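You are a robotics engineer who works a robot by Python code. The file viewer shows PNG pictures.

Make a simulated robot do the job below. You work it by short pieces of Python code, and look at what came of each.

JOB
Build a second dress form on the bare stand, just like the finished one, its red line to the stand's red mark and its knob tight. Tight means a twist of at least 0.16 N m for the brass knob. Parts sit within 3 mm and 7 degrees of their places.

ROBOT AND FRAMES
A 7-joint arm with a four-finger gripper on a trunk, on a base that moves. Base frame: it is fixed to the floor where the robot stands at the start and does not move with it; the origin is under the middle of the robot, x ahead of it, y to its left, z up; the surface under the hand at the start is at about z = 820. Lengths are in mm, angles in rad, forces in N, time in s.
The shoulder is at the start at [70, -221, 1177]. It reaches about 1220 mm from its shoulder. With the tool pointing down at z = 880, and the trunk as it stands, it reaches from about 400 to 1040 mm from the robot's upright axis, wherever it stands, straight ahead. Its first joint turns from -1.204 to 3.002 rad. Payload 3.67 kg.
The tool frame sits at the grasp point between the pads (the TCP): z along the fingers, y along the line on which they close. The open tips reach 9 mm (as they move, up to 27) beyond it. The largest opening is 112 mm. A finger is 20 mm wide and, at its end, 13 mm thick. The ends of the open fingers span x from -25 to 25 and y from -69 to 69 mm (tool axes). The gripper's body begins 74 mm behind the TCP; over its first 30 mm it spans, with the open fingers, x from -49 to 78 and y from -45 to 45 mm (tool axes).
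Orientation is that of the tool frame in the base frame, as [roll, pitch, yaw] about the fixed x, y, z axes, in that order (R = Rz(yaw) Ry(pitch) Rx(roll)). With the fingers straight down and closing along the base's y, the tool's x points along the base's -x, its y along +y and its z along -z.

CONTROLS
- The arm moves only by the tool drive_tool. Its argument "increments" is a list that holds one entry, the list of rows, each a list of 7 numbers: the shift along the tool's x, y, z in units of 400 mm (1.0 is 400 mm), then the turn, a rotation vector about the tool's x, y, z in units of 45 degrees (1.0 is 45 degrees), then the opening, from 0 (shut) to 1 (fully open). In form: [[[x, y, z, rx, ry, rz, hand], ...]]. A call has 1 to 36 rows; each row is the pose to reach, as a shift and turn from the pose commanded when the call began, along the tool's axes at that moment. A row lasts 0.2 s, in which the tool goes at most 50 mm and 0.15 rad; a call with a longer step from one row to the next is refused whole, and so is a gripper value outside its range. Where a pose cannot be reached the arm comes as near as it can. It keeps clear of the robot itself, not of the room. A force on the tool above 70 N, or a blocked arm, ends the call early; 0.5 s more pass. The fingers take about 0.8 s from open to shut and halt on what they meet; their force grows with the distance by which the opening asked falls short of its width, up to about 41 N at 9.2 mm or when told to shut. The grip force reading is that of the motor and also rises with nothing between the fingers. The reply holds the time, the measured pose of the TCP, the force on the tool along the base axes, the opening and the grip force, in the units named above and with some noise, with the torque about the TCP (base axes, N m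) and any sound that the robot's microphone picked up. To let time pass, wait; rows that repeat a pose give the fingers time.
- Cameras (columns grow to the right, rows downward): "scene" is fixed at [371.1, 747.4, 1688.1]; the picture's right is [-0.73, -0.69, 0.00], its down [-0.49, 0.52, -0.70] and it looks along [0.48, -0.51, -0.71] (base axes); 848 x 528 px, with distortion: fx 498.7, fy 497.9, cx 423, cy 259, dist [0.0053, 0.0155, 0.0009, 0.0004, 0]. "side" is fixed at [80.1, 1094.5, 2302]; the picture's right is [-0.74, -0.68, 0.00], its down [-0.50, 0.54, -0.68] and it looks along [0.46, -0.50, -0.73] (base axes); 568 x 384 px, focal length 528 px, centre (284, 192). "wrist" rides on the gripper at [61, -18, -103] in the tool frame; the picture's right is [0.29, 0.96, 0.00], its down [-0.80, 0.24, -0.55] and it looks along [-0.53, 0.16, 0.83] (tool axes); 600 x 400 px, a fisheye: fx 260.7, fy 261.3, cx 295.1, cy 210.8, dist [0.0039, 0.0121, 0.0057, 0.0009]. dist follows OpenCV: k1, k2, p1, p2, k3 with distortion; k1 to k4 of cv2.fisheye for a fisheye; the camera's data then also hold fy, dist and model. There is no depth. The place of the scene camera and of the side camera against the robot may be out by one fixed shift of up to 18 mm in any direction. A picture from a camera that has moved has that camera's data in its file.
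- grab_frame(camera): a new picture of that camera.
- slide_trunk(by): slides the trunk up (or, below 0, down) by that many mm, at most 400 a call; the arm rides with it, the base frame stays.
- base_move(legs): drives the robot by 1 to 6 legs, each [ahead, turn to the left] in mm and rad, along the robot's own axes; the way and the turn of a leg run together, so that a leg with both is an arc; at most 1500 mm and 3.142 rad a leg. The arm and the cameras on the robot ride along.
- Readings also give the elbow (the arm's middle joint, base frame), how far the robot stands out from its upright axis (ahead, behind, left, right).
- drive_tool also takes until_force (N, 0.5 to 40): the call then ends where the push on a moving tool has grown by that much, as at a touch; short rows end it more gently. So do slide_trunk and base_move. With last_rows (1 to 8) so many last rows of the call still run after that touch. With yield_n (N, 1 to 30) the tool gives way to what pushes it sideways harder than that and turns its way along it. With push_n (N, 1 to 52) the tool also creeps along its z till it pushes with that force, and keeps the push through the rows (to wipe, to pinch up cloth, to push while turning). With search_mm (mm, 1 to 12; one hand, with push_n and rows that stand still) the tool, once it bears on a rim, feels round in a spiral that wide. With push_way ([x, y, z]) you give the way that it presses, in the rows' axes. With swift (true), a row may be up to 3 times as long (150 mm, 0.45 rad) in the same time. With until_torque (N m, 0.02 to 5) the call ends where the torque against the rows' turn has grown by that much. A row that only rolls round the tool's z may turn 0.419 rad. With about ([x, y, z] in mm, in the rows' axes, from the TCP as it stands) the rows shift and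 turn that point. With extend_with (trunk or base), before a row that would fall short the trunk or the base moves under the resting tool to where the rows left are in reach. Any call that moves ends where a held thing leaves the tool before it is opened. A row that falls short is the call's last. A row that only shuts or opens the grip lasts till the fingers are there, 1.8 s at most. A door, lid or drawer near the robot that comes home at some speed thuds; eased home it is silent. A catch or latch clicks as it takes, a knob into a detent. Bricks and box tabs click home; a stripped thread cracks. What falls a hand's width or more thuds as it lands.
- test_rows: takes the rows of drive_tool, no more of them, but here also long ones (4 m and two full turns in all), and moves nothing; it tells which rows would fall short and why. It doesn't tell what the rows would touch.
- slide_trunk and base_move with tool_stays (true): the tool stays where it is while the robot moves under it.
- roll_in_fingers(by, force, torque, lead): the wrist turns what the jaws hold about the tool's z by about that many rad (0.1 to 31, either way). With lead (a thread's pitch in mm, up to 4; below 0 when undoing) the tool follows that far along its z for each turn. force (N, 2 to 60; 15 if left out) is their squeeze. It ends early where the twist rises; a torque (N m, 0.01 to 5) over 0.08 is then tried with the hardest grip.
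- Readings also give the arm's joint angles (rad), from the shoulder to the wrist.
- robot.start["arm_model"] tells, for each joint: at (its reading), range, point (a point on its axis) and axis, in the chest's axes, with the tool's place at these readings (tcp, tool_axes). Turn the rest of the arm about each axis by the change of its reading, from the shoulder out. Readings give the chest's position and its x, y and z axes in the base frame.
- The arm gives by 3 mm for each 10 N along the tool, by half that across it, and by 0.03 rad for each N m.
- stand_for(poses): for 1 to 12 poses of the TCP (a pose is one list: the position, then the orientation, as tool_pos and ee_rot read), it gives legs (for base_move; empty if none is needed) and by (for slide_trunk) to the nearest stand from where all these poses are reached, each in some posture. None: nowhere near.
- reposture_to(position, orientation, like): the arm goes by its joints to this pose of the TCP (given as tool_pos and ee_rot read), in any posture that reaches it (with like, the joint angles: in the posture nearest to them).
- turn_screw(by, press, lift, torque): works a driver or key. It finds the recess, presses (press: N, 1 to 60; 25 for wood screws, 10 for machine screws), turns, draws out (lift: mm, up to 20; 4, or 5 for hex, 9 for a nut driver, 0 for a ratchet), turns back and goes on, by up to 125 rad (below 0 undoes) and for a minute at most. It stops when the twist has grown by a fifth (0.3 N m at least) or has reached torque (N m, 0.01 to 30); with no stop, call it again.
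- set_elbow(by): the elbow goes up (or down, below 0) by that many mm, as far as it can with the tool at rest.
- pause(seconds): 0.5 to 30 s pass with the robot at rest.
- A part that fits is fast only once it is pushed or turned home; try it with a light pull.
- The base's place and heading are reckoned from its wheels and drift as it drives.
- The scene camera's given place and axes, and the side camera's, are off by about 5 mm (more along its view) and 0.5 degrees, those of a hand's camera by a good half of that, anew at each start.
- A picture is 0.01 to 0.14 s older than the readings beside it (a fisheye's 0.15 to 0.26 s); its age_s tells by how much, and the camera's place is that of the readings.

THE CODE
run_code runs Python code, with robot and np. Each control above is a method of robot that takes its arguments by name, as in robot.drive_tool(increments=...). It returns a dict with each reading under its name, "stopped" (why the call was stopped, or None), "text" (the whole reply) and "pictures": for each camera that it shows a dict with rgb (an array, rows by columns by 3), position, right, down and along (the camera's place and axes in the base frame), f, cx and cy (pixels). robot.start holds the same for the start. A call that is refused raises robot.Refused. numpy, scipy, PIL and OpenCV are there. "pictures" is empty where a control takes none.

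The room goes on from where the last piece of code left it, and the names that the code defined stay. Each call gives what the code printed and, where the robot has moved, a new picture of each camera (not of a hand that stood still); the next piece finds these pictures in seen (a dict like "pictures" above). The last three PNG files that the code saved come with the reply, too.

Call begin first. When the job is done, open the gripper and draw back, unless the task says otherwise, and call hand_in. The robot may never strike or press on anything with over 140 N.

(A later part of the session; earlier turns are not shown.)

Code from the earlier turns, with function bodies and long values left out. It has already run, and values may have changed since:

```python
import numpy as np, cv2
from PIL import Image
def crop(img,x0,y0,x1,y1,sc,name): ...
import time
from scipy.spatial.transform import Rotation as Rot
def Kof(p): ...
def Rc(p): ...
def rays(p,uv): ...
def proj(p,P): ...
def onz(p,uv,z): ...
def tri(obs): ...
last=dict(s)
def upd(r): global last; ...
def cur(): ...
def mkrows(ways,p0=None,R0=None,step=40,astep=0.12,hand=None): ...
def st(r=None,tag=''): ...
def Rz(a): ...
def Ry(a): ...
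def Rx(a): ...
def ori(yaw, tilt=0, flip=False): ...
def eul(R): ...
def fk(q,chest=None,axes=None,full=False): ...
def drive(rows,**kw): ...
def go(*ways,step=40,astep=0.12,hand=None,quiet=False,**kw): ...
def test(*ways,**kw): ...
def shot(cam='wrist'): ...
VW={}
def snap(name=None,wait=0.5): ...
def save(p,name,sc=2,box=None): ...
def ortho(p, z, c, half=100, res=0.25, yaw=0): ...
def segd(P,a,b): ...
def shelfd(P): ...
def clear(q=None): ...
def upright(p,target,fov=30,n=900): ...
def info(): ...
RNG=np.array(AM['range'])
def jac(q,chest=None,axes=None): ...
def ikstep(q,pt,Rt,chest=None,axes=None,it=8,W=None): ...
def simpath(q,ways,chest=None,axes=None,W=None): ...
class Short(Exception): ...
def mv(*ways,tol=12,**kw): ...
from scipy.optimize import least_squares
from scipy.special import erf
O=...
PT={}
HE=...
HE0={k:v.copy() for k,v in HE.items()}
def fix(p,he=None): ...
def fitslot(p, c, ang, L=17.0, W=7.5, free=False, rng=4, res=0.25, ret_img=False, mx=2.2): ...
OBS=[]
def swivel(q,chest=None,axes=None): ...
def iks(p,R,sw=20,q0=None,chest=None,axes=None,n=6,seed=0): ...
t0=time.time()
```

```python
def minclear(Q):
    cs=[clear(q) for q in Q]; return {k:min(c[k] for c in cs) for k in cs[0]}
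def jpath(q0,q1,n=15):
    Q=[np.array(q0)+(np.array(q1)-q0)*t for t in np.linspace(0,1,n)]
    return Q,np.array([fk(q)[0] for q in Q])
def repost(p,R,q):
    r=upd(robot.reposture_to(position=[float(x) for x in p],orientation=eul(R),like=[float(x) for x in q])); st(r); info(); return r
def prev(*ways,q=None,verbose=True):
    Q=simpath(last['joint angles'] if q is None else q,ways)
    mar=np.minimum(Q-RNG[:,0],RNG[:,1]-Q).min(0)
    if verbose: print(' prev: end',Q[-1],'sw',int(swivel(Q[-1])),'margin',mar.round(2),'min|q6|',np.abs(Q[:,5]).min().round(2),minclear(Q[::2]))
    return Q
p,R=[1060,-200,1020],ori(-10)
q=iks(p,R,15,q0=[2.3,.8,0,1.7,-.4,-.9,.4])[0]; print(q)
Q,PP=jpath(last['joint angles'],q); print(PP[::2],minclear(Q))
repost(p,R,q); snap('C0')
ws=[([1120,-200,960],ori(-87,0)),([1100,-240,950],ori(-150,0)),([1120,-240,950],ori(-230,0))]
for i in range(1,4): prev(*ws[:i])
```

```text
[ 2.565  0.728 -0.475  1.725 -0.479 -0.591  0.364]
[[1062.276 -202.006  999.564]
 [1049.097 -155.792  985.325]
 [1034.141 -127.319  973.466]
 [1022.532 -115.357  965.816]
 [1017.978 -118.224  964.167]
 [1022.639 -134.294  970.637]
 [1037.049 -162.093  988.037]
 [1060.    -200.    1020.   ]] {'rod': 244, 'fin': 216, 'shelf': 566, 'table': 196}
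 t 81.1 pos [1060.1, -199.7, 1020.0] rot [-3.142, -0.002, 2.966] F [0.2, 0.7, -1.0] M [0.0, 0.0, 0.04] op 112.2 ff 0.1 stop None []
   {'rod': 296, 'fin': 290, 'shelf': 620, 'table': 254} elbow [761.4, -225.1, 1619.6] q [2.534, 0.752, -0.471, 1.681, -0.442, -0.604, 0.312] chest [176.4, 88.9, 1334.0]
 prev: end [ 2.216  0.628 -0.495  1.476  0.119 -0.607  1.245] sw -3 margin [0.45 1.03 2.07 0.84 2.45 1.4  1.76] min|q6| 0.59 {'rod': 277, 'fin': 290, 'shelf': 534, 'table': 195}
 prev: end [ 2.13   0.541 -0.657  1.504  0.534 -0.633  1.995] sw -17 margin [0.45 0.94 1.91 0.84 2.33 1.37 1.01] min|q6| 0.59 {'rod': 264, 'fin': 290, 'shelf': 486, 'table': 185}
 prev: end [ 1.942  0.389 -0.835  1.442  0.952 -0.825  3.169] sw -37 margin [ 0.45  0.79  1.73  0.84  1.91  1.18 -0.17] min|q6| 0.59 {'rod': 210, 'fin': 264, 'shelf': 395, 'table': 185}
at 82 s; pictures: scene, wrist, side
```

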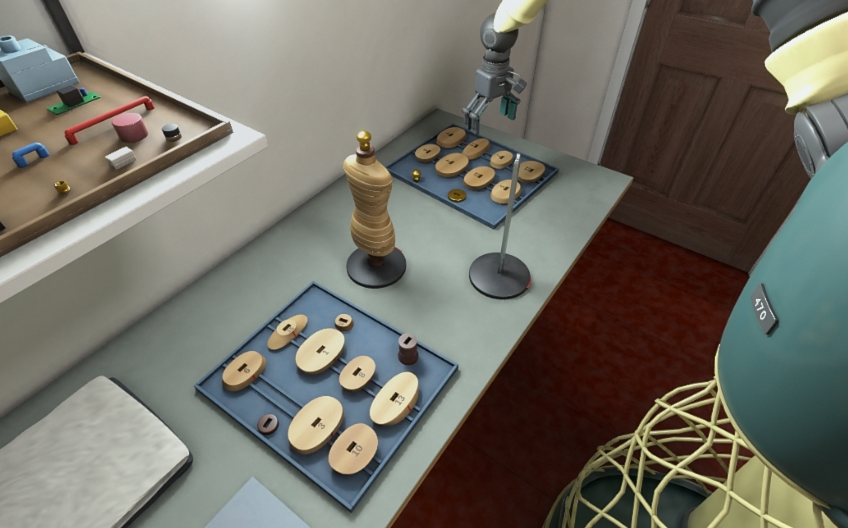

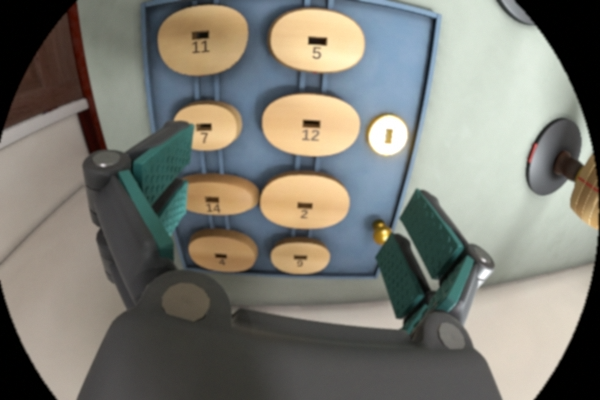

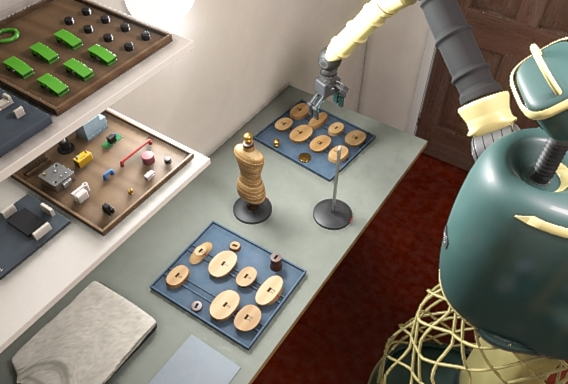

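```python
seq=[('C1',[1120,-230,930],ori(-87,0)),('C2',[1070,-200,930],ori(-10,0)),('C3',[1080,-250,930],ori(45,0)),('C4',[1100,-250,930],ori(93,0)),('C5',[1110,-240,930],ori(-87,30,True)),('C6',[1110,-230,930],ori(-87,55,True)),('C7',[1165,-200,900],ori(-87,55,True)),('C8',[1030,-260,930],ori(-87,55,True))]
for n,p,R in seq:
    Q=prev((p,R))
    if min(minclear(Q[::2]).values())<50: break
    mv((p,R),quiet=True); snap(n,1.0); st(tag=n); info()
save(VW['C4'],'a.png');save(VW['C6'],'b.png');save(VW['C7'],'c.png')
```

```text
prev: end [ 2.175  0.687 -0.479  1.436  0.108 -0.593  1.216] sw -3 margin [0.45 1.09 2.09 0.85 2.45 1.41 1.79] min|q6| 0.58 {'rod': 281, 'fin': 292, 'shelf': 555, 'table': 165}
C1 t 85.5 pos [1119.9, -230.4, 929.0] rot [3.14, 0.003, 1.625] F [-0.1, 1.0, -0.7] M [-0.01, -0.01, 0.03] op 112.2 ff 0.0 stop None []
   {'rod': 280, 'fin': 312, 'shelf': 554, 'table': 164} elbow [834.5, -143.7, 1528.1] q [2.175, 0.681, -0.483, 1.44, 0.115, -0.588, 1.211] chest [177.5, 86.9, 1332.5]
 prev: end [ 2.345  0.809 -0.374  1.609 -0.438 -0.519  0.307] sw 12 margin [0.62 1.09 2.09 0.9  2.42 1.43 1.85] min|q6| 0.52 {'rod': 276, 'fin': 287, 'shelf': 559, 'table': 164}
C2 t 89.3 pos [1069.7, -201.4, 931.2] rot [3.139, 0.001, 2.968] F [-0.2, -0.1, -0.4] M [0.01, 0.01, 0.03] op 112.2 ff 0.0 stop None []
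   {'rod': 278, 'fin': 290, 'shelf': 623, 'table': 165} elbow [801.8, -218.5, 1553.1] q [2.349, 0.812, -0.379, 1.611, -0.435, -0.517, 0.3] chest [177.5, 86.9, 1333.0]
 prev: end [ 2.463  1.02  -0.31   1.546 -0.802 -0.66  -0.483] sw 26 margin [0.5  1.23 2.19 0.91 2.06 1.35 2.52] min|q6| 0.53 {'rod': 282, 'fin': 294, 'shelf': 629, 'table': 165}
C3 t 93.1 pos [1079.1, -244.6, 932.2] rot [-3.139, 0.001, -2.359] F [-0.2, -0.1, 0.3] M [0.0, 0.01, 0.02] op 112.2 ff 0.1 stop None []
   {'rod': 321, 'fin': 332, 'shelf': 680, 'table': 166} elbow [775.1, -312.1, 1521.0] q [2.466, 1.004, -0.316, 1.566, -0.803, -0.646, -0.464] chest [179.2, 83.6, 1335.0]
 prev: end [ 2.474  1.145 -0.164  1.494 -1.016 -0.794 -1.212] sw 38 margin [0.49 1.42 2.26 0.95 1.85 1.21 1.79] min|q6| 0.66 {'rod': 323, 'fin': 333, 'shelf': 682, 'table': 165}
C4 t 96.7 pos [1100.3, -250.7, 930.0] rot [3.136, 0.0, -1.52] F [0.1, 0.8, -0.5] M [-0.02, 0.02, -0.01] op 112.2 ff 0.0 stop None []
   {'rod': 343, 'fin': 340, 'shelf': 692, 'table': 163} elbow [755.7, -359.2, 1483.6] q [2.505, 1.131, -0.188, 1.524, -1.03, -0.794, -1.182] chest [187.0, 73.2, 1333.8]
 prev: end [ 2.203  0.728 -0.236  1.55  -1.197 -0.784 -0.757] sw 12 margin [0.51 1.13 2.33 0.96 1.67 1.22 1.88] min|q6| 0.76 {'rod': 245, 'fin': 219, 'shelf': 565, 'table': 150}
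C5 t 99.2 pos [1107.1, -237.5, 932.3] rot [-3.138, -0.525, -1.516] F [0.7, -0.4, 0.5] M [-0.02, 0.03, -0.03] op 112.2 ff 0.2 stop None []
   {'rod': 237, 'fin': 215, 'shelf': 558, 'table': 151} elbow [833.1, -161.9, 1526.5] q [2.189, 0.738, -0.232, 1.536, -1.194, -0.773, -0.771] chest [179.5, 85.1, 1334.1]
 prev: end [ 1.967  0.492 -0.286  1.479 -1.24  -0.95  -0.547] sw -5 margin [0.82 0.89 2.28 0.98 1.62 1.06 2.28] min|q6| 0.79 {'rod': 175, 'fin': 146, 'shelf': 453, 'table': 124}
C6 t 102.1 pos [1112.1, -235.1, 926.1] rot [3.137, -0.955, -1.514] F [0.1, -0.2, 0.1] M [-0.02, -0.01, -0.03] op 112.2 ff 0.2 stop None []
   {'rod': 165, 'fin': 137, 'shelf': 436, 'table': 115} elbow [860.5, -27.6, 1469.0] q [1.958, 0.506, -0.281, 1.459, -1.241, -0.948, -0.565] chest [177.5, 87.5, 1332.5]
 prev: end [ 1.838  0.504 -0.188  1.255 -1.17  -1.023 -0.659] sw -3 margin [1.05 0.91 2.32 1.12 1.65 0.98 2.34] min|q6| 0.97 {'rod': 155, 'fin': 107, 'shelf': 423, 'table': 88}
C7 t 103.9 pos [1167.0, -198.0, 898.2] rot [-3.14, -0.96, -1.521] F [0.1, -0.3, -0.2] M [0.01, 0.0, 0.0] op 112.2 ff 0.0 stop None []
   {'rod': 153, 'fin': 105, 'shelf': 421, 'table': 86} elbow [872.7, -16.2, 1412.8] q [1.834, 0.503, -0.187, 1.248, -1.168, -1.026, -0.66] chest [176.7, 89.1, 1331.0]
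 prev: end [ 2.03   0.47  -0.377  1.698 -1.344 -0.844 -0.377] sw -8 margin [0.94 0.87 2.19 0.81 1.52 1.01 2.38] min|q6| 0.84 {'rod': 138, 'fin': 111, 'shelf': 423, 'table': 90}
C8 t 106.1 pos [1026.6, -261.7, 931.2] rot [-3.137, -0.961, -1.522] F [0.6, -0.8, -0.3] M [0.03, -0.02, -0.01] op 112.2 ff 0.1 stop None []
   {'rod': 136, 'fin': 164, 'shelf': 422, 'table': 118} elbow [850.0, -13.4, 1506.4] q [2.023, 0.459, -0.384, 1.703, -1.339, -0.833, -0.367] chest [177.1, 88.9, 1333.2]
at 106 s; pictures: scene, wrist, side, a.png, b.png, c.png
```

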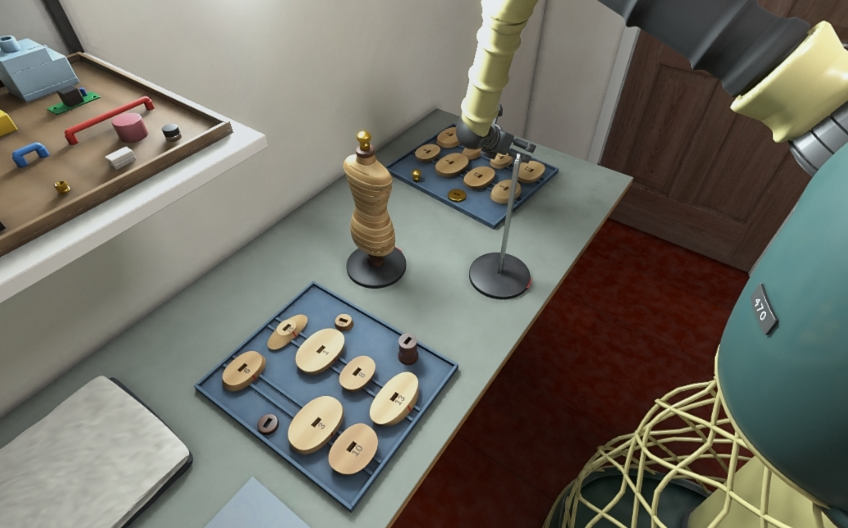

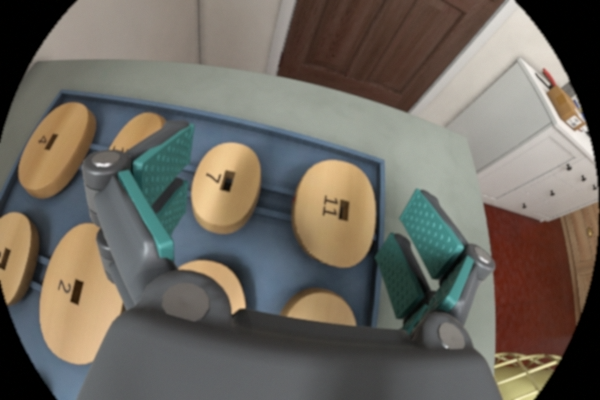

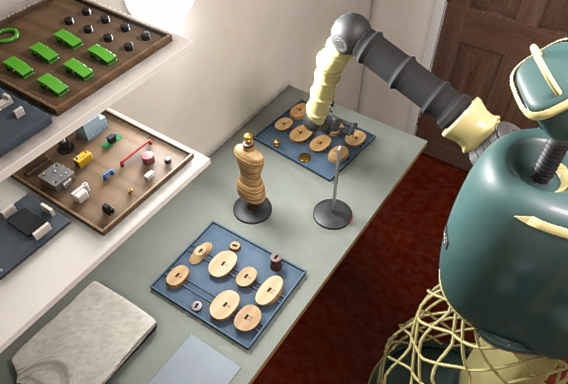

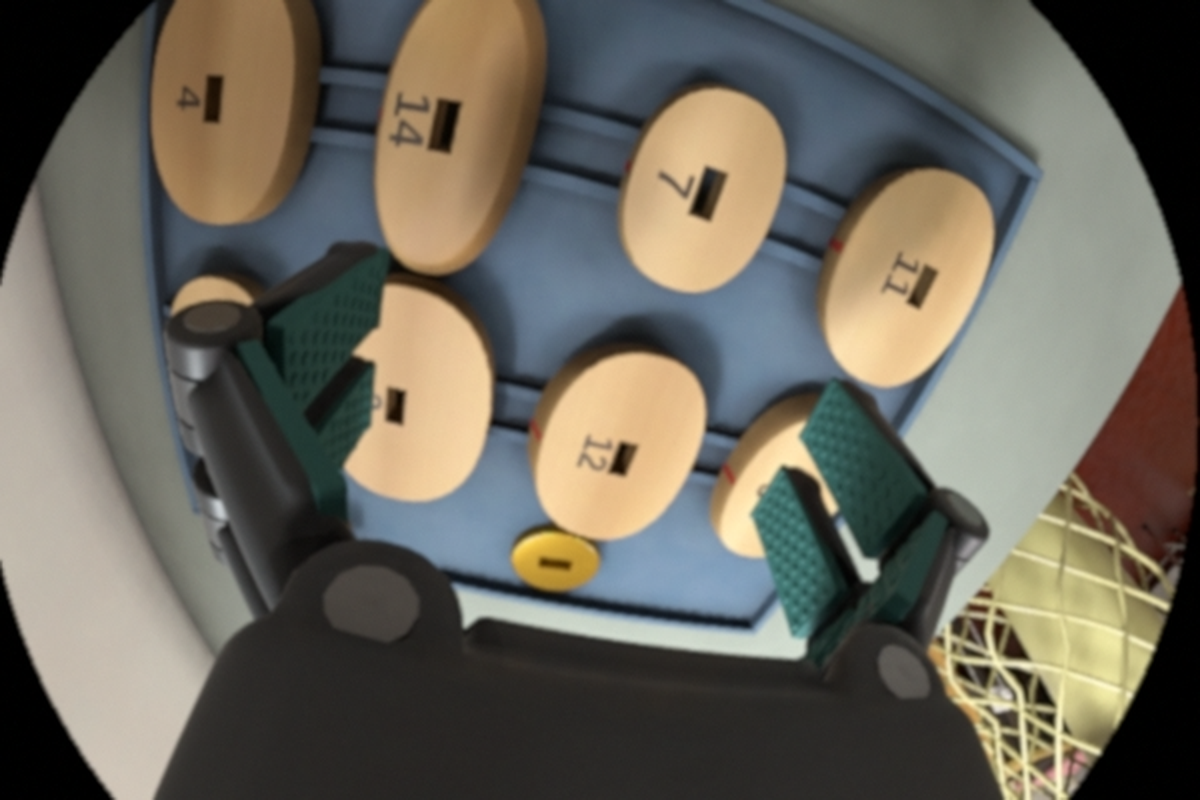

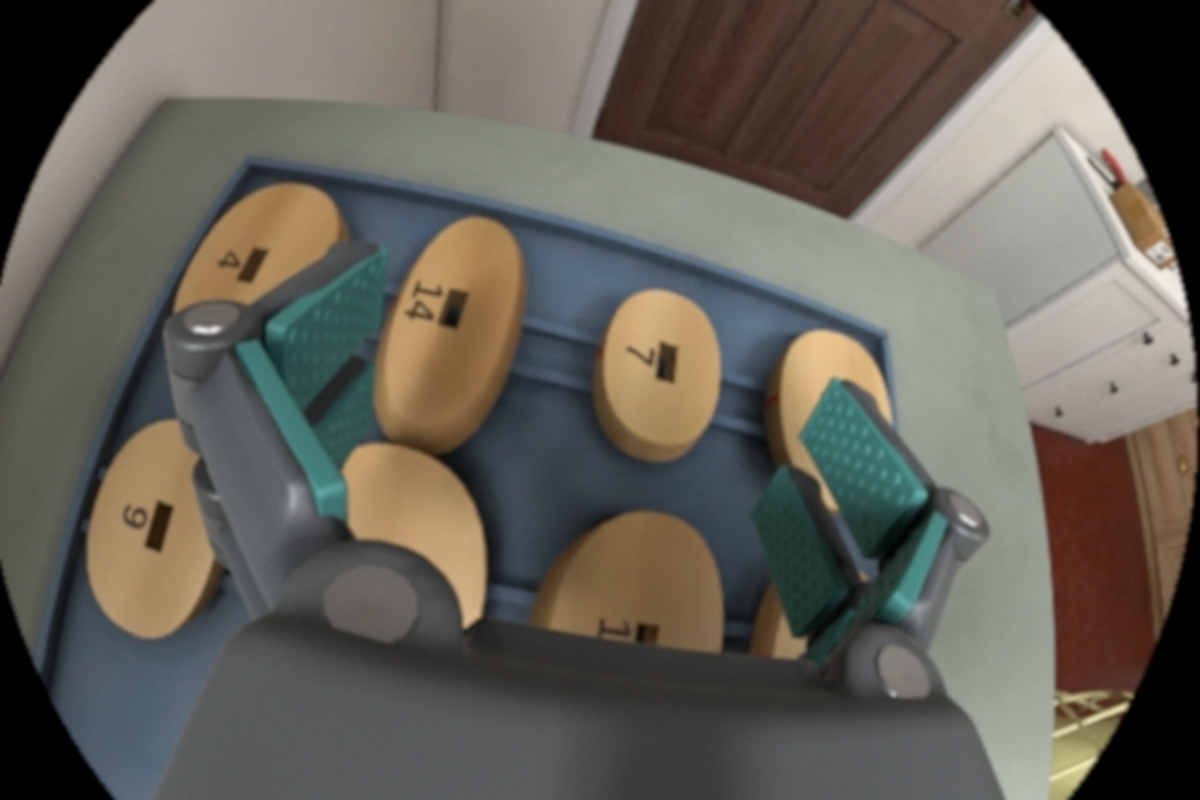

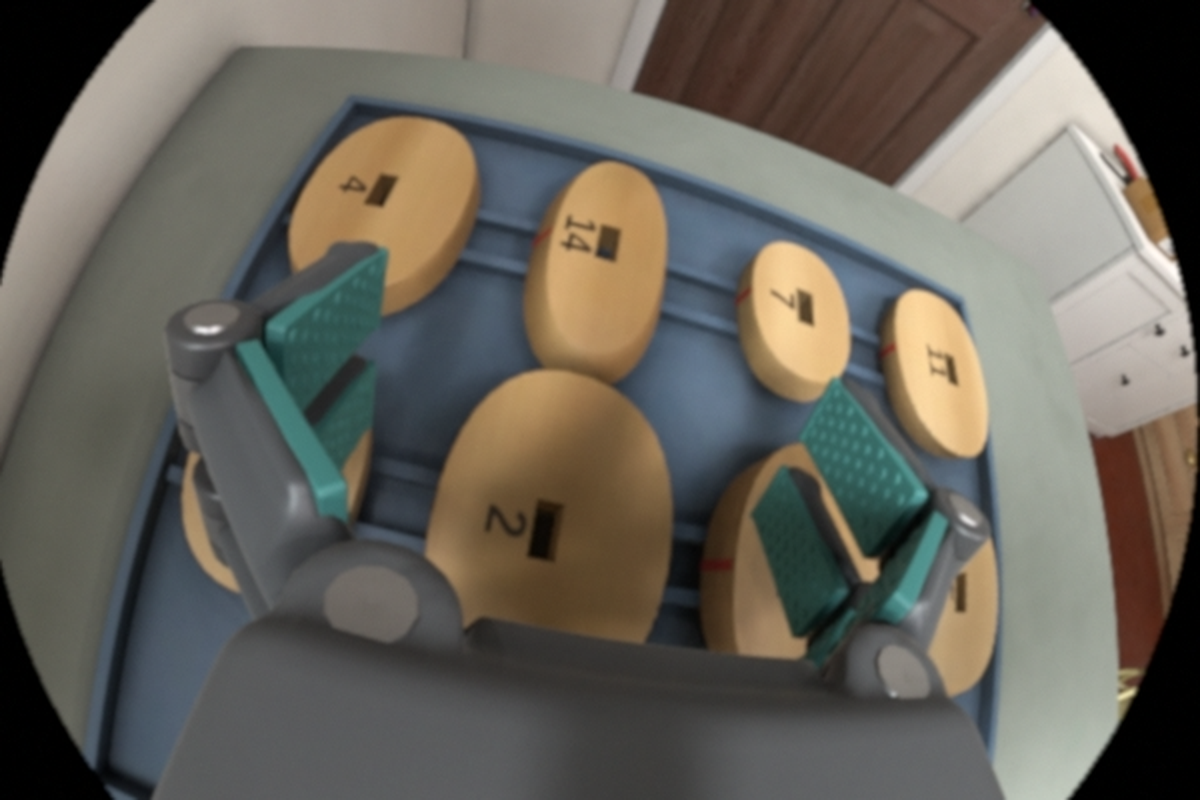

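```python
SL={'12':[1065.8,-183.5],'2':[1169,-177],'11':[978.3,-307],'7':[1079,-301.5],'14':[1173.3,-295],'4':[1270.5,-288.5],'9':[1257,-170.6],'5':[977.5,-187.8],'13':[736.5,463.5],'8':[827.5,477.5],'1':[918,494],'3':[800,595.5],'10':[721.5,580.3]}
gm=np.zeros((800,1200),np.uint8)
cv2.fillPoly(gm,[np.array([(0,800),(150,800),(200,690),(250,620),(190,500),(160,330),(200,295),(250,295),(340,235),(395,245),(380,440),(355,500),(355,535),(440,550),(470,610),(800,650),(745,520),(780,460),(800,465),(795,430),(835,372),(870,385),(935,480),(990,505),(990,550),(940,650),(980,720),(1010,800)])],1)
gm=cv2.dilate(gm[::2,::2],np.ones((5,5),np.uint8))
def visible(p,c,ang,m=gm):
    P=np.array(c)+np.array([[a,b,0] for a in(-12,0,12) for b in(-7,0,7)])@Rz(ang).T
    uv=proj(p,P)
    if (uv[:,0]<5).any() or (uv[:,0]>594).any() or (uv[:,1]<3).any() or (uv[:,1]>395).any(): return False
    if (np.hypot(uv[:,0]-295,uv[:,1]-211)>270).any(): return False
    return not m[uv[:,1].astype(int),uv[:,0].astype(int)].any()
def collect(keys,pts):
    out=[]
    for k in keys:
        p=fix(VW[k])
        for n,c in pts.items():
            ang=99.3 if c[1]>0 else 93.5
            d=c-p['position']; dist=np.linalg.norm(d)
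            if dist>290 or -d[2]/dist<0.68 or not visible(p,c,ang): continue
            f=fitslot(p,c,ang,18,8,rng=4)
            if f['con']>50 and f['rms']/f['con']<.085 and max(f['blur'])<2.6 and abs(f['ang']-ang)<5: out.append((n,k,proj(p,f['c'])[0],f))
    return out
pts={n:np.r_[c,847.5] for n,c in SL.items()}
keys=['L1','L2','L3','T3','T4','T5','T6','T7']+['C%d'%i for i in range(9)]
OB=collect(keys,pts); print(len(OB))
names=sorted(set(o[0] for o in OB))
def ba(OB,use=None):
    OBu=[o for o in OB if use is None or o[1] in use]
    def f(x):
        he={'t':x[:3],'r':x[3:6]}; F={k:fix(VW[k],he) for k in set(o[1] for o in OBu)}
        P={n:np.r_[x[8+2*i:10+2*i],x[6] if SL[n][1]<0 else x[7]] for i,n in enumerate(names)}
        return np.r_[np.concatenate([proj(F[k],P[n])[0]-uv for n,k,uv,_ in OBu]),(x[:3]-HE0['t'])/6,(x[3:6]-HE0['r'])/.01,(x[8:]-x0[8:])/100]
    x0=np.r_[HE0['t'],HE0['r'],847.5,847.5,np.concatenate([SL[n] for n in names])]
    r=least_squares(f,x0,loss='soft_l1',x_scale=np.r_[1,1,1,.01,.01,.01,np.ones(len(x0)-6)])
    res=r.fun[:2*len(OBu)].reshape(-1,2)
    print('he',r.x[:3],r.x[3:6]-HE0['r'],'z',r.x[6:8],'rms',res.std())
    for k in keys:
        m=[i for i,o in enumerate(OBu) if o[1]==k]
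        if m: print(k,len(m),res[m].mean(0),res[m].std(0))
    return r.x
print(HE0)
x=ba(OB)
```

```text
57
{'t': array([  61.108,  -18.375, -101.838]), 'r': array([-0.504, -0.375,  1.239])}
he [  64.787  -18.896 -103.764] [ 0.003 -0.009  0.005] z [849.055 850.738] rms 0.4875025939876305
L1 2 [-0.412  0.178] [0.071 0.107]
L2 4 [ 0.292 -0.304] [0.169 0.213]
L3 3 [-0.351  0.084] [0.407 0.125]
T3 5 [-0.747 -0.047] [0.186 0.198]
T4 5 [0.089 0.155] [0.217 0.168]
T5 4 [-0.006  0.129] [0.163 0.292]
T6 4 [-0.191 -0.393] [0.21  0.165]
T7 3 [0.348 0.002] [0.246 0.073]
C0 2 [-0.13   0.382] [0.189 0.207]
C1 6 [ 0.308 -0.06 ] [0.155 0.248]
C2 1 [0.708 0.254] [0. 0.]
C3 4 [0.225 0.234] [0.266 0.43 ]
C4 3 [0.2  0.23] [0.372 0.132]
C5 2 [-0.439 -1.694] [0.848 0.328]
C6 3 [-0.758  0.203] [0.734 0.296]
C7 3 [ 0.558 -0.121] [0.422 0.132]
C8 3 [-0.138  0.223] [0.574 0.35 ]
at 106 s; pictures: none, as the robot has not moved
```

```python
HE={'t':x[:3].copy(),'r':x[3:6].copy()}
for i,n in enumerate(names): SL[n]=x[8+2*i:10+2*i].copy()
print(SL)
def grip(h,n=1):
    r=drive([[0,0,0,0,0,0,float(h)]]*n); return r
mv(([1026,-262,1010],ori(-87,55,True)))
FI={}
for h in [1,.85,.7,.55,.4,.25,0]:
    grip(h); p=snap(wait=.6); FI[h]=p; print(h,last['opening'],last['finger_force'])
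grip(1)
def tile(ims,nc):
    rows=[np.hstack(ims[i:i+nc]) for i in range(0,len(ims),nc)]; return np.vstack(rows)
def up(im,sc): return cv2.resize(im,None,fx=sc,fy=sc,interpolation=cv2.INTER_CUBIC)
Image.fromarray(tile([up(FI[h]['rgb'][50:350,100:500],2) for h in(1,.85,.7,.55)],2)).save('a.png')
Image.fromarray(tile([up(FI[h]['rgb'][50:350,100:500],2) for h in(.4,.25)],2)).save('b.png')
Image.fromarray(up(FI[0]['rgb'][50:350,100:500],2)).save('c.png')
```

```text
{'12': array([1062.845, -183.86 ]), '2': array([1166.092, -177.34 ]), '11': array([ 974.266, -307.562]), '7': array([1075.509, -302.209]), '14': array([1169.58 , -295.677]), '4': array([1267.965, -289.75 ]), '9': array([1253.931, -172.285]), '5': array([ 974.44, -189.37]), '13': array([734.619, 461.032]), '8': array([826.089, 473.739]), '1': array([917.082, 490.036]), '3': array([799.914, 591.543]), '10': array([719.741, 577.278])}
 t 106.9 pos [1027.4, -261.8, 1009.9] rot [-3.138, -0.96, -1.519] F [-0.3, 0.1, -1.0] M [0.03, 0.01, -0.03] op 112.2 ff 0.0 stop None []
1 112.2 0.0
0.85 94.7 0.1
0.7 78.0 0.1
0.55 62.1 0.0
0.4 44.8 0.0
0.25 27.9 0.0
0 0.0 33.5
at 116 s; pictures: scene, wrist, side, a.png, b.png, c.png
```

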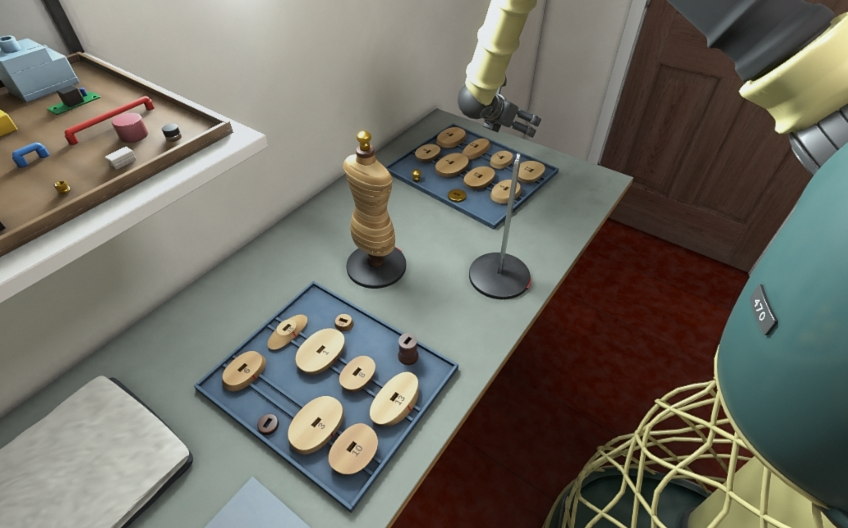

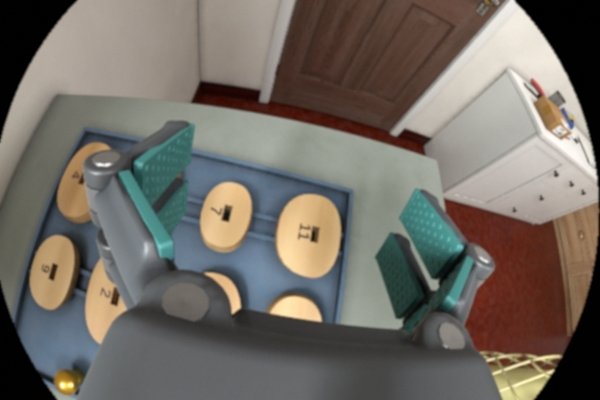

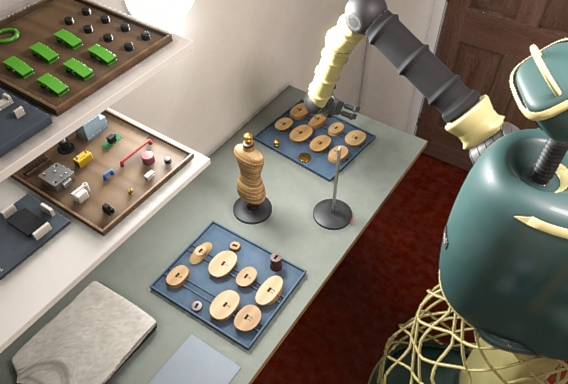

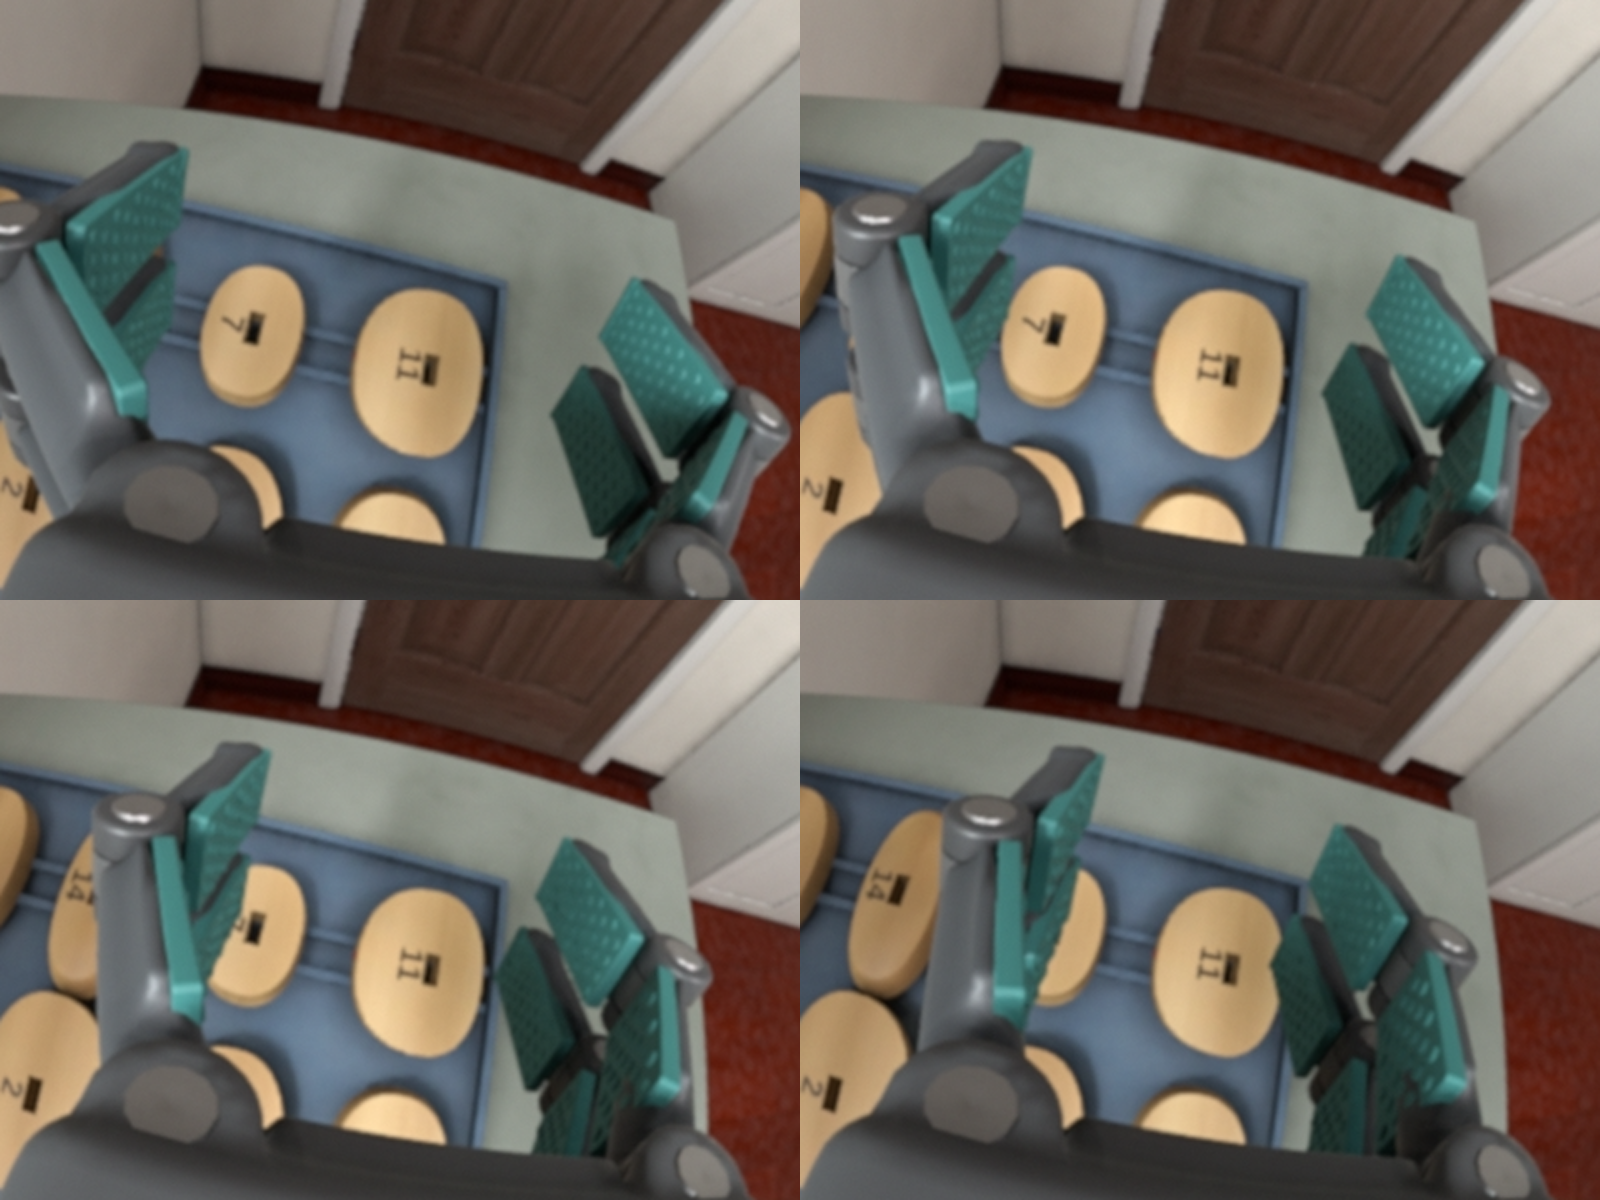

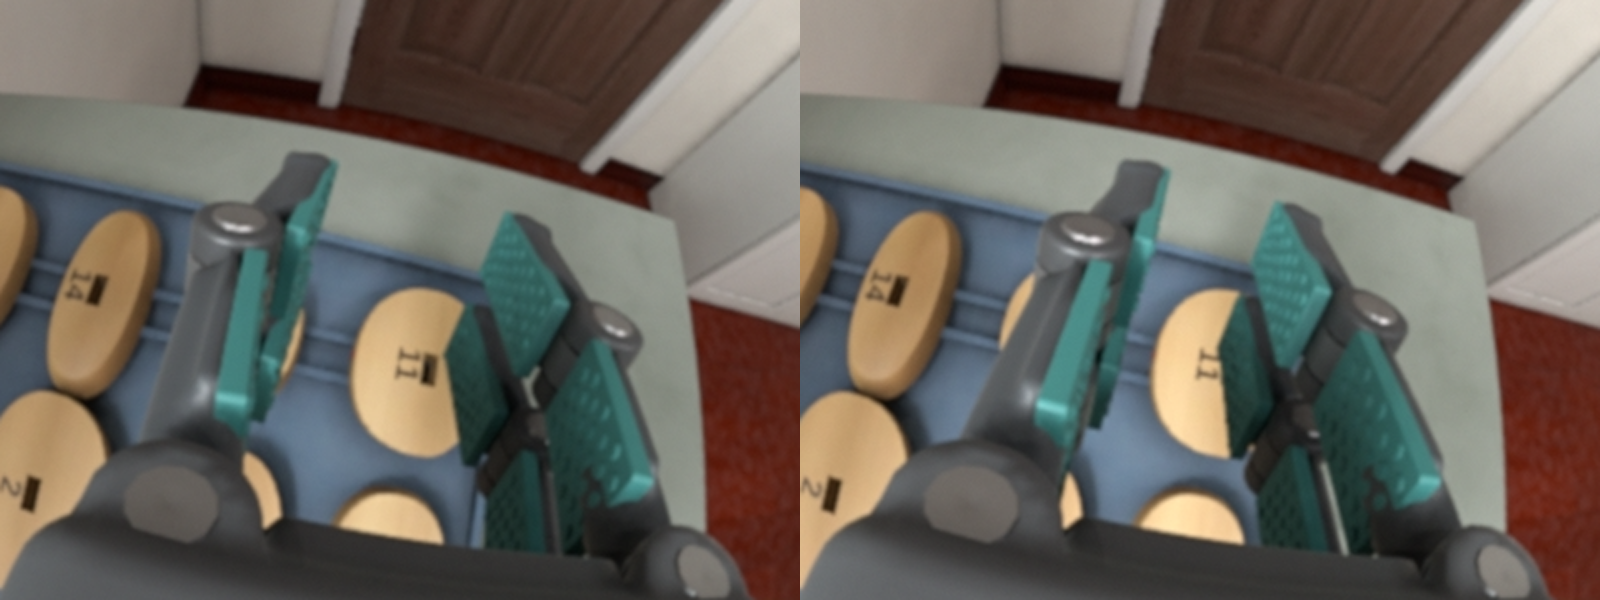

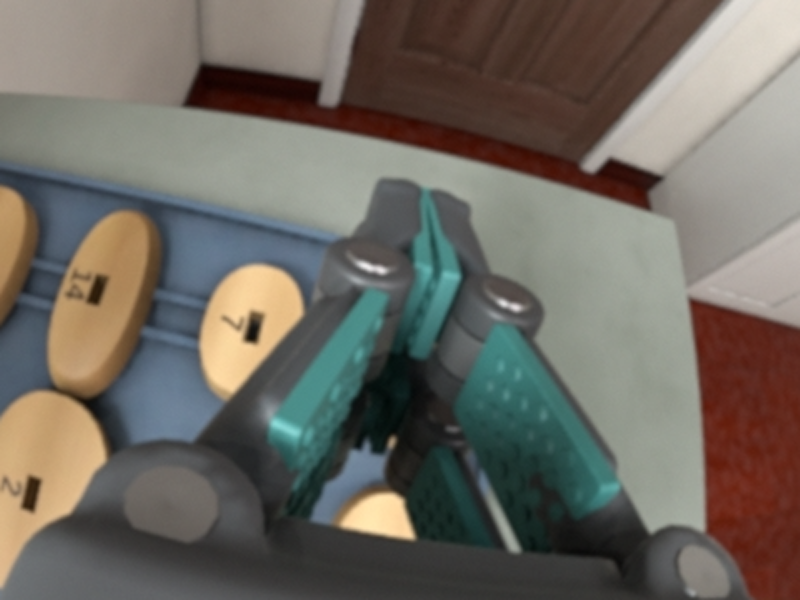

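```python
def toolcam():
    p=dict(VW['C0']); p['tp']=np.zeros(3); p['tR']=np.eye(3); return fix(p)
TC=toolcam()
def onplane(p,uv,ax,val):
    d=rays(p,uv)[0]; return p['position']+d*(val-p['position'][ax])/d[ax]
def T(X,Y): return (100+(X%800+.5)/2-.5,50+(Y%600+.5)/2-.5)
for op,L in {112.2:[(637,279,25),(600,334,5),(584,366,-5),(551,415,-25),(730,398,25),(672,457,5),(598,536,-25),(188,149,25)],94.7:[(1402,257,25),(1366,314,5),(1354,345,-5),(1322,394,-25),(1483,364,25),(1032,148,25)],78:[(568,839,25),(536,897,5),(524,928,-5),(497,977,-25),(643,937,25),(270,751,25)],62.1:[(1339,826,25),(1309,883,5),(1297,915,-5),(1271,965,-25),(1103,756,25)],44.8:[(509,213,25),(481,272,5),(469,304,-5),(446,354,-25),(338,162,25)],27.9:[(1277,203,25),(1253,262,5),(1169,171,25)]}.items():
    print(op)
    for X,Y,xx in L: print('   ',xx,onplane(TC,T(X,Y),0,xx).round(1),onplane(TC,T(X,Y),1,op/2*(1 if X%800>400 else -1)).round(1))
def grid(im,c,half,res,yaw=0,stepmm=20):
    im=im.copy(); hx,hy=(half,half) if np.isscalar(half) else half
    for a in np.arange(-int(hx//stepmm)*stepmm,hx,stepmm):
        for b in np.arange(-int(hy//stepmm)*stepmm,hy,stepmm):
            cv2.drawMarker(im,(int((hy-b)/res),int((hx-a)/res)),(255,0,0) if a==0 and b==0 else (0,0,0),cv2.MARKER_CROSS,7,1)
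    return im
Image.fromarray(grid(ortho(fix(VW['C0']),849,(1110,-220),(200,170),.35,3.5),0,(200,170),.35)).save('a.png')
Image.fromarray(grid(ortho(fix(VW['L2']),850,(850,520),(200,190),.35,9.3),0,(200,190),.35)).save('b.png')
```

```text
112.2
    25 [25.  58.3  6.2] [26.1 56.1  3.1]
    5 [ 5.  58.7  9.1] [ 7.  56.1  5.4]
    -5 [-5.  58.   6.7] [-3.3 56.1  4. ]
    -25 [-25.   57.4   6.9] [-23.5  56.1   5. ]
    25 [ 25.   61.8 -39. ] [ 27.8  56.1 -43.6]
    5 [  5.   62.2 -36.3] [  9.5  56.1 -41.4]
    -25 [-25.   60.8 -36.7] [-19.7  56.1 -40.6]
    25 [ 25.  -56.2   8.2] [ 25.1 -56.1   7.9]
94.7
    25 [25.  50.  13.4] [26.5 47.3  9. ]
    5 [ 5.  49.2 15.1] [ 6.6 47.3 11.9]
    -5 [-5.  49.9 13.8] [-2.4 47.3  9.4]
    -25 [-25.   48.8  14.1] [-23.1  47.3  11.5]
    25 [ 25.   52.8 -31. ] [ 28.   47.3 -36.6]
    25 [ 25.  -47.6  15.7] [ 25.3 -47.4  14.8]
78
    25 [25.  41.  18.4] [26.3 39.  14.4]
    5 [ 5.  40.8 20.2] [ 6.8 39.  16.5]
    -5 [-5.  41.1 18.8] [-2.5 39.  14.4]
    -25 [-25.   41.2  19.8] [-21.7  39.   15.3]
    25 [ 25.   45.1 -24.8] [ 28.8  39.  -32.3]
    25 [ 25.  -38.9  20. ] [ 24.9 -39.   20.5]
62.1
    25 [25.  32.9 21. ] [26.4 31.  16.7]
    5 [ 5.  33.  24.1] [ 7.3 31.  19.3]
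    -5 [-5.  33.  22.1] [-2.4 31.1 17.4]
    -25 [-25.   32.7  22.9] [-22.1  31.   18.8]
    25 [ 25.  -30.8  22.4] [ 24.3 -31.   24.5]
44.8
    25 [25.  24.6 23.7] [27.  22.4 17.3]
    5 [ 5.  24.6 26.1] [ 8.  22.4 19.6]
    -5 [-5.  24.4 24.2] [-1.8 22.4 18.2]
    -25 [-25.   24.6  25.6] [-20.5  22.4  19.1]
    25 [ 25.  -22.   24.7] [ 20.1 -22.4  40.6]
27.9
    25 [25.  15.4 23.6] [26.6 14.  18.4]
    5 [ 5.  16.1 27.4] [ 8.8 14.  19.2]
    25 [ 25.  -13.8  24.1] [ 26.  -14.   20.7]
at 116 s; pictures: a.png, b.png
```

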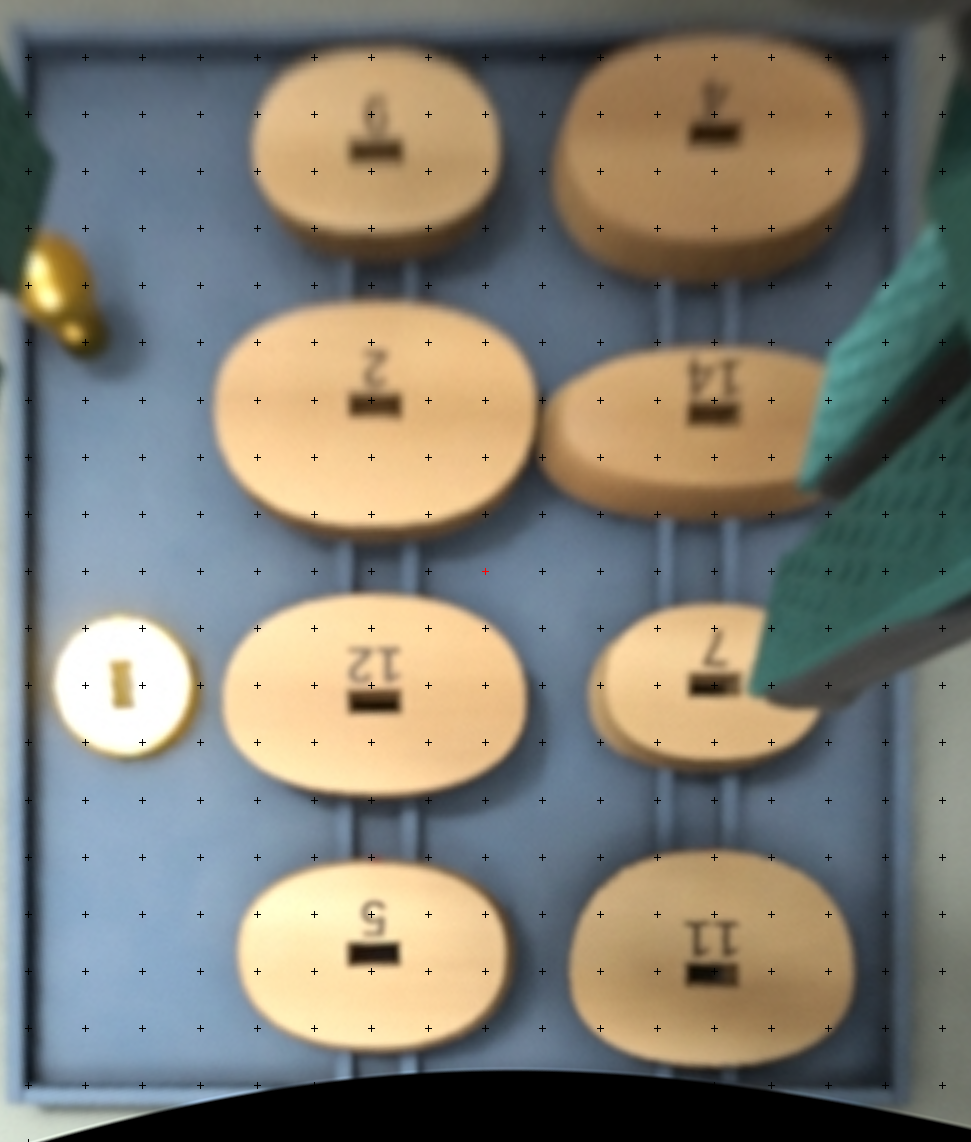

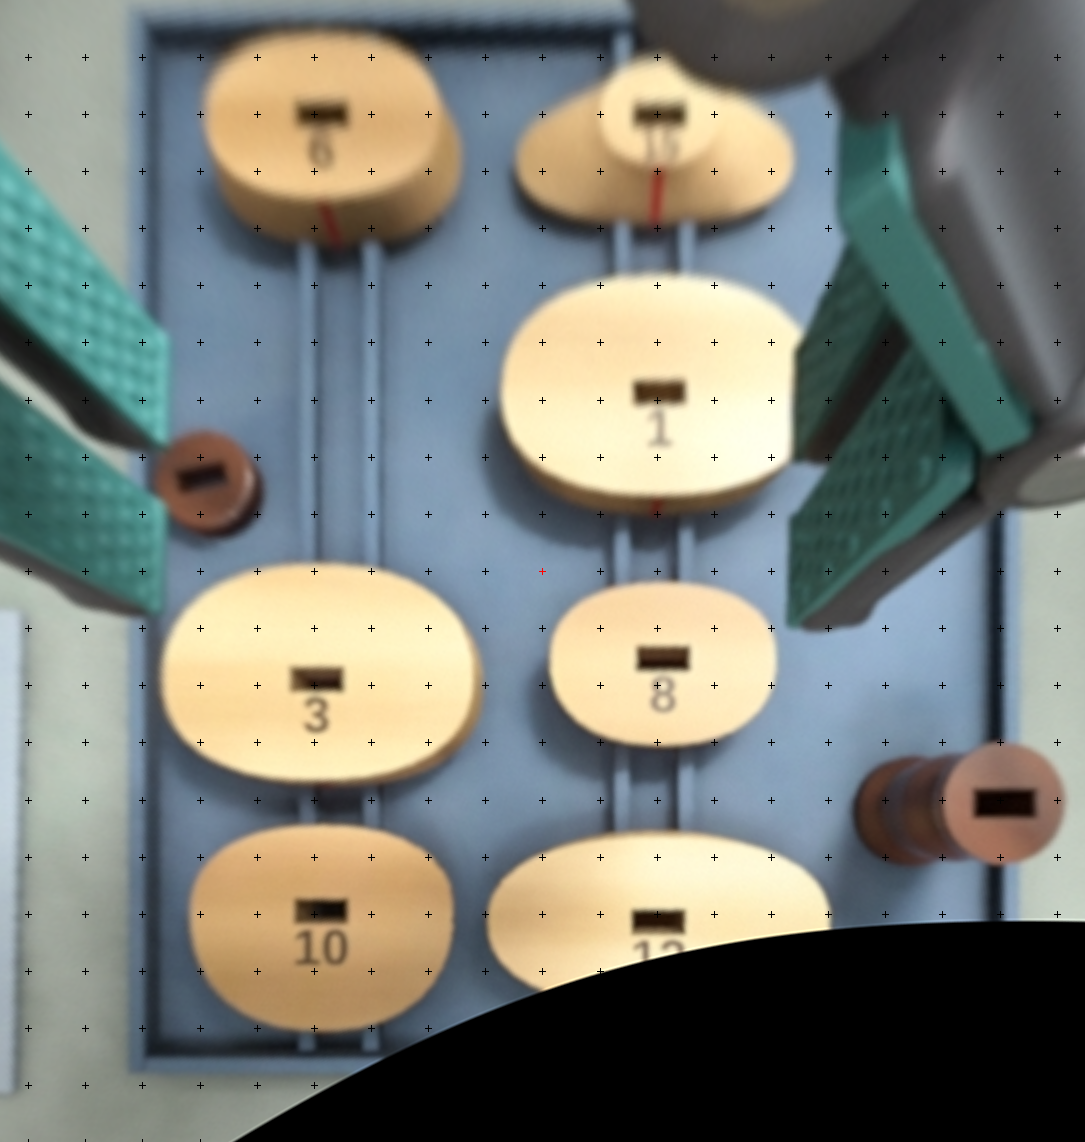

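```python
def tipz(op): return 27-(67.8-np.sqrt(67.8**2-(op/2-10)**2))
ws=[([960,-230,1100],ori(-170,55,True)),([900,-130,1220],ori(-230,55,True)),([815,-20,1225],ori(106,55,True))]
for i in range(1,4): Q=prev(*ws[:i])
```

```text
prev: end [ 2.316  0.68  -0.448  1.444 -0.338 -1.625 -0.179] sw 3 margin [0.65 0.86 2.12 0.76 1.61 0.38 2.5 ] min|q6| 0.93 {'rod': 169, 'fin': 166, 'shelf': 451, 'table': 202}
 prev: end [ 2.722  0.599 -0.744  1.768  0.383 -1.513  0.408] sw 5 margin [0.24 0.86 1.82 0.75 1.61 0.34 2.5 ] min|q6| 0.93 {'rod': 169, 'fin': 166, 'shelf': 451, 'table': 202}
 prev: end [ 2.887  0.461 -0.77   2.189  0.746 -1.143  0.495] sw 7 margin [0.08 0.86 1.79 0.32 1.61 0.34 2.5 ] min|q6| 0.93 {'rod': 141, 'fin': 166, 'shelf': 451, 'table': 202}
at 116 s; pictures: none, as the robot has not moved
```

```python
def settle(p,R,hand=None,tol=0.35,n=4,wait=0.6,atol=0.003):
    p=np.array(p,float)
    for i in range(n):
        upd(robot.pause(seconds=wait)); pp,RR=cur()
        e=np.linalg.norm(pp-p); a=np.linalg.norm(Rot.from_matrix(RR.T@R).as_rotvec())
        if e<tol and a<atol: break
        if e>15: raise Short('settle far off %.1f'%e)
        r=go((p,R),hand=hand,quiet=True)
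    else:
        upd(robot.pause(seconds=wait)); pp,RR=cur(); e=np.linalg.norm(pp-p); a=np.linalg.norm(Rot.from_matrix(RR.T@R).as_rotvec())
    return round(float(e),2),round(float(a),4),i
mv(*ws); info()
RT=ori(106,55,True)
print(settle([815,-20,1225],RT)); snap('P0',0)
mv(([797,33,1205],RT)); print(settle([797,33,1205],RT)); snap('P1',0); info()
save(VW['P0'],'a.png');save(VW['P1'],'b.png')
```

```text
t 122.8 pos [813.2, -19.8, 1224.9] rot [-3.14, -0.952, 1.85] F [0.1, -0.1, -0.5] M [0.0, 0.01, 0.02] op 111.7 ff 0.1 stop None []
   {'rod': 140, 'fin': 300, 'shelf': 526, 'table': 414} elbow [646.4, -79.6, 1767.6] q [2.719, 0.305, -0.838, 2.196, 0.904, -1.307, 0.325] chest [176.9, 88.0, 1334.1]
(1.55, 0.0039, 3)
 t 130.1 pos [798.5, 32.3, 1204.2] rot [-3.14, -0.961, 1.853] F [0.4, -0.7, 0.2] M [0.01, -0.04, 0.02] op 111.7 ff 0.1 stop None []
(1.54, 0.009, 3)
   {'rod': 83, 'fin': 263, 'shelf': 477, 'table': 393} elbow [648.0, -52.7, 1766.0] q [2.69, 0.279, -0.735, 2.258, 0.998, -1.23, 0.297] chest [175.7, 87.6, 1333.0]
at 136 s; pictures: scene, wrist, side, a.png, b.png
```

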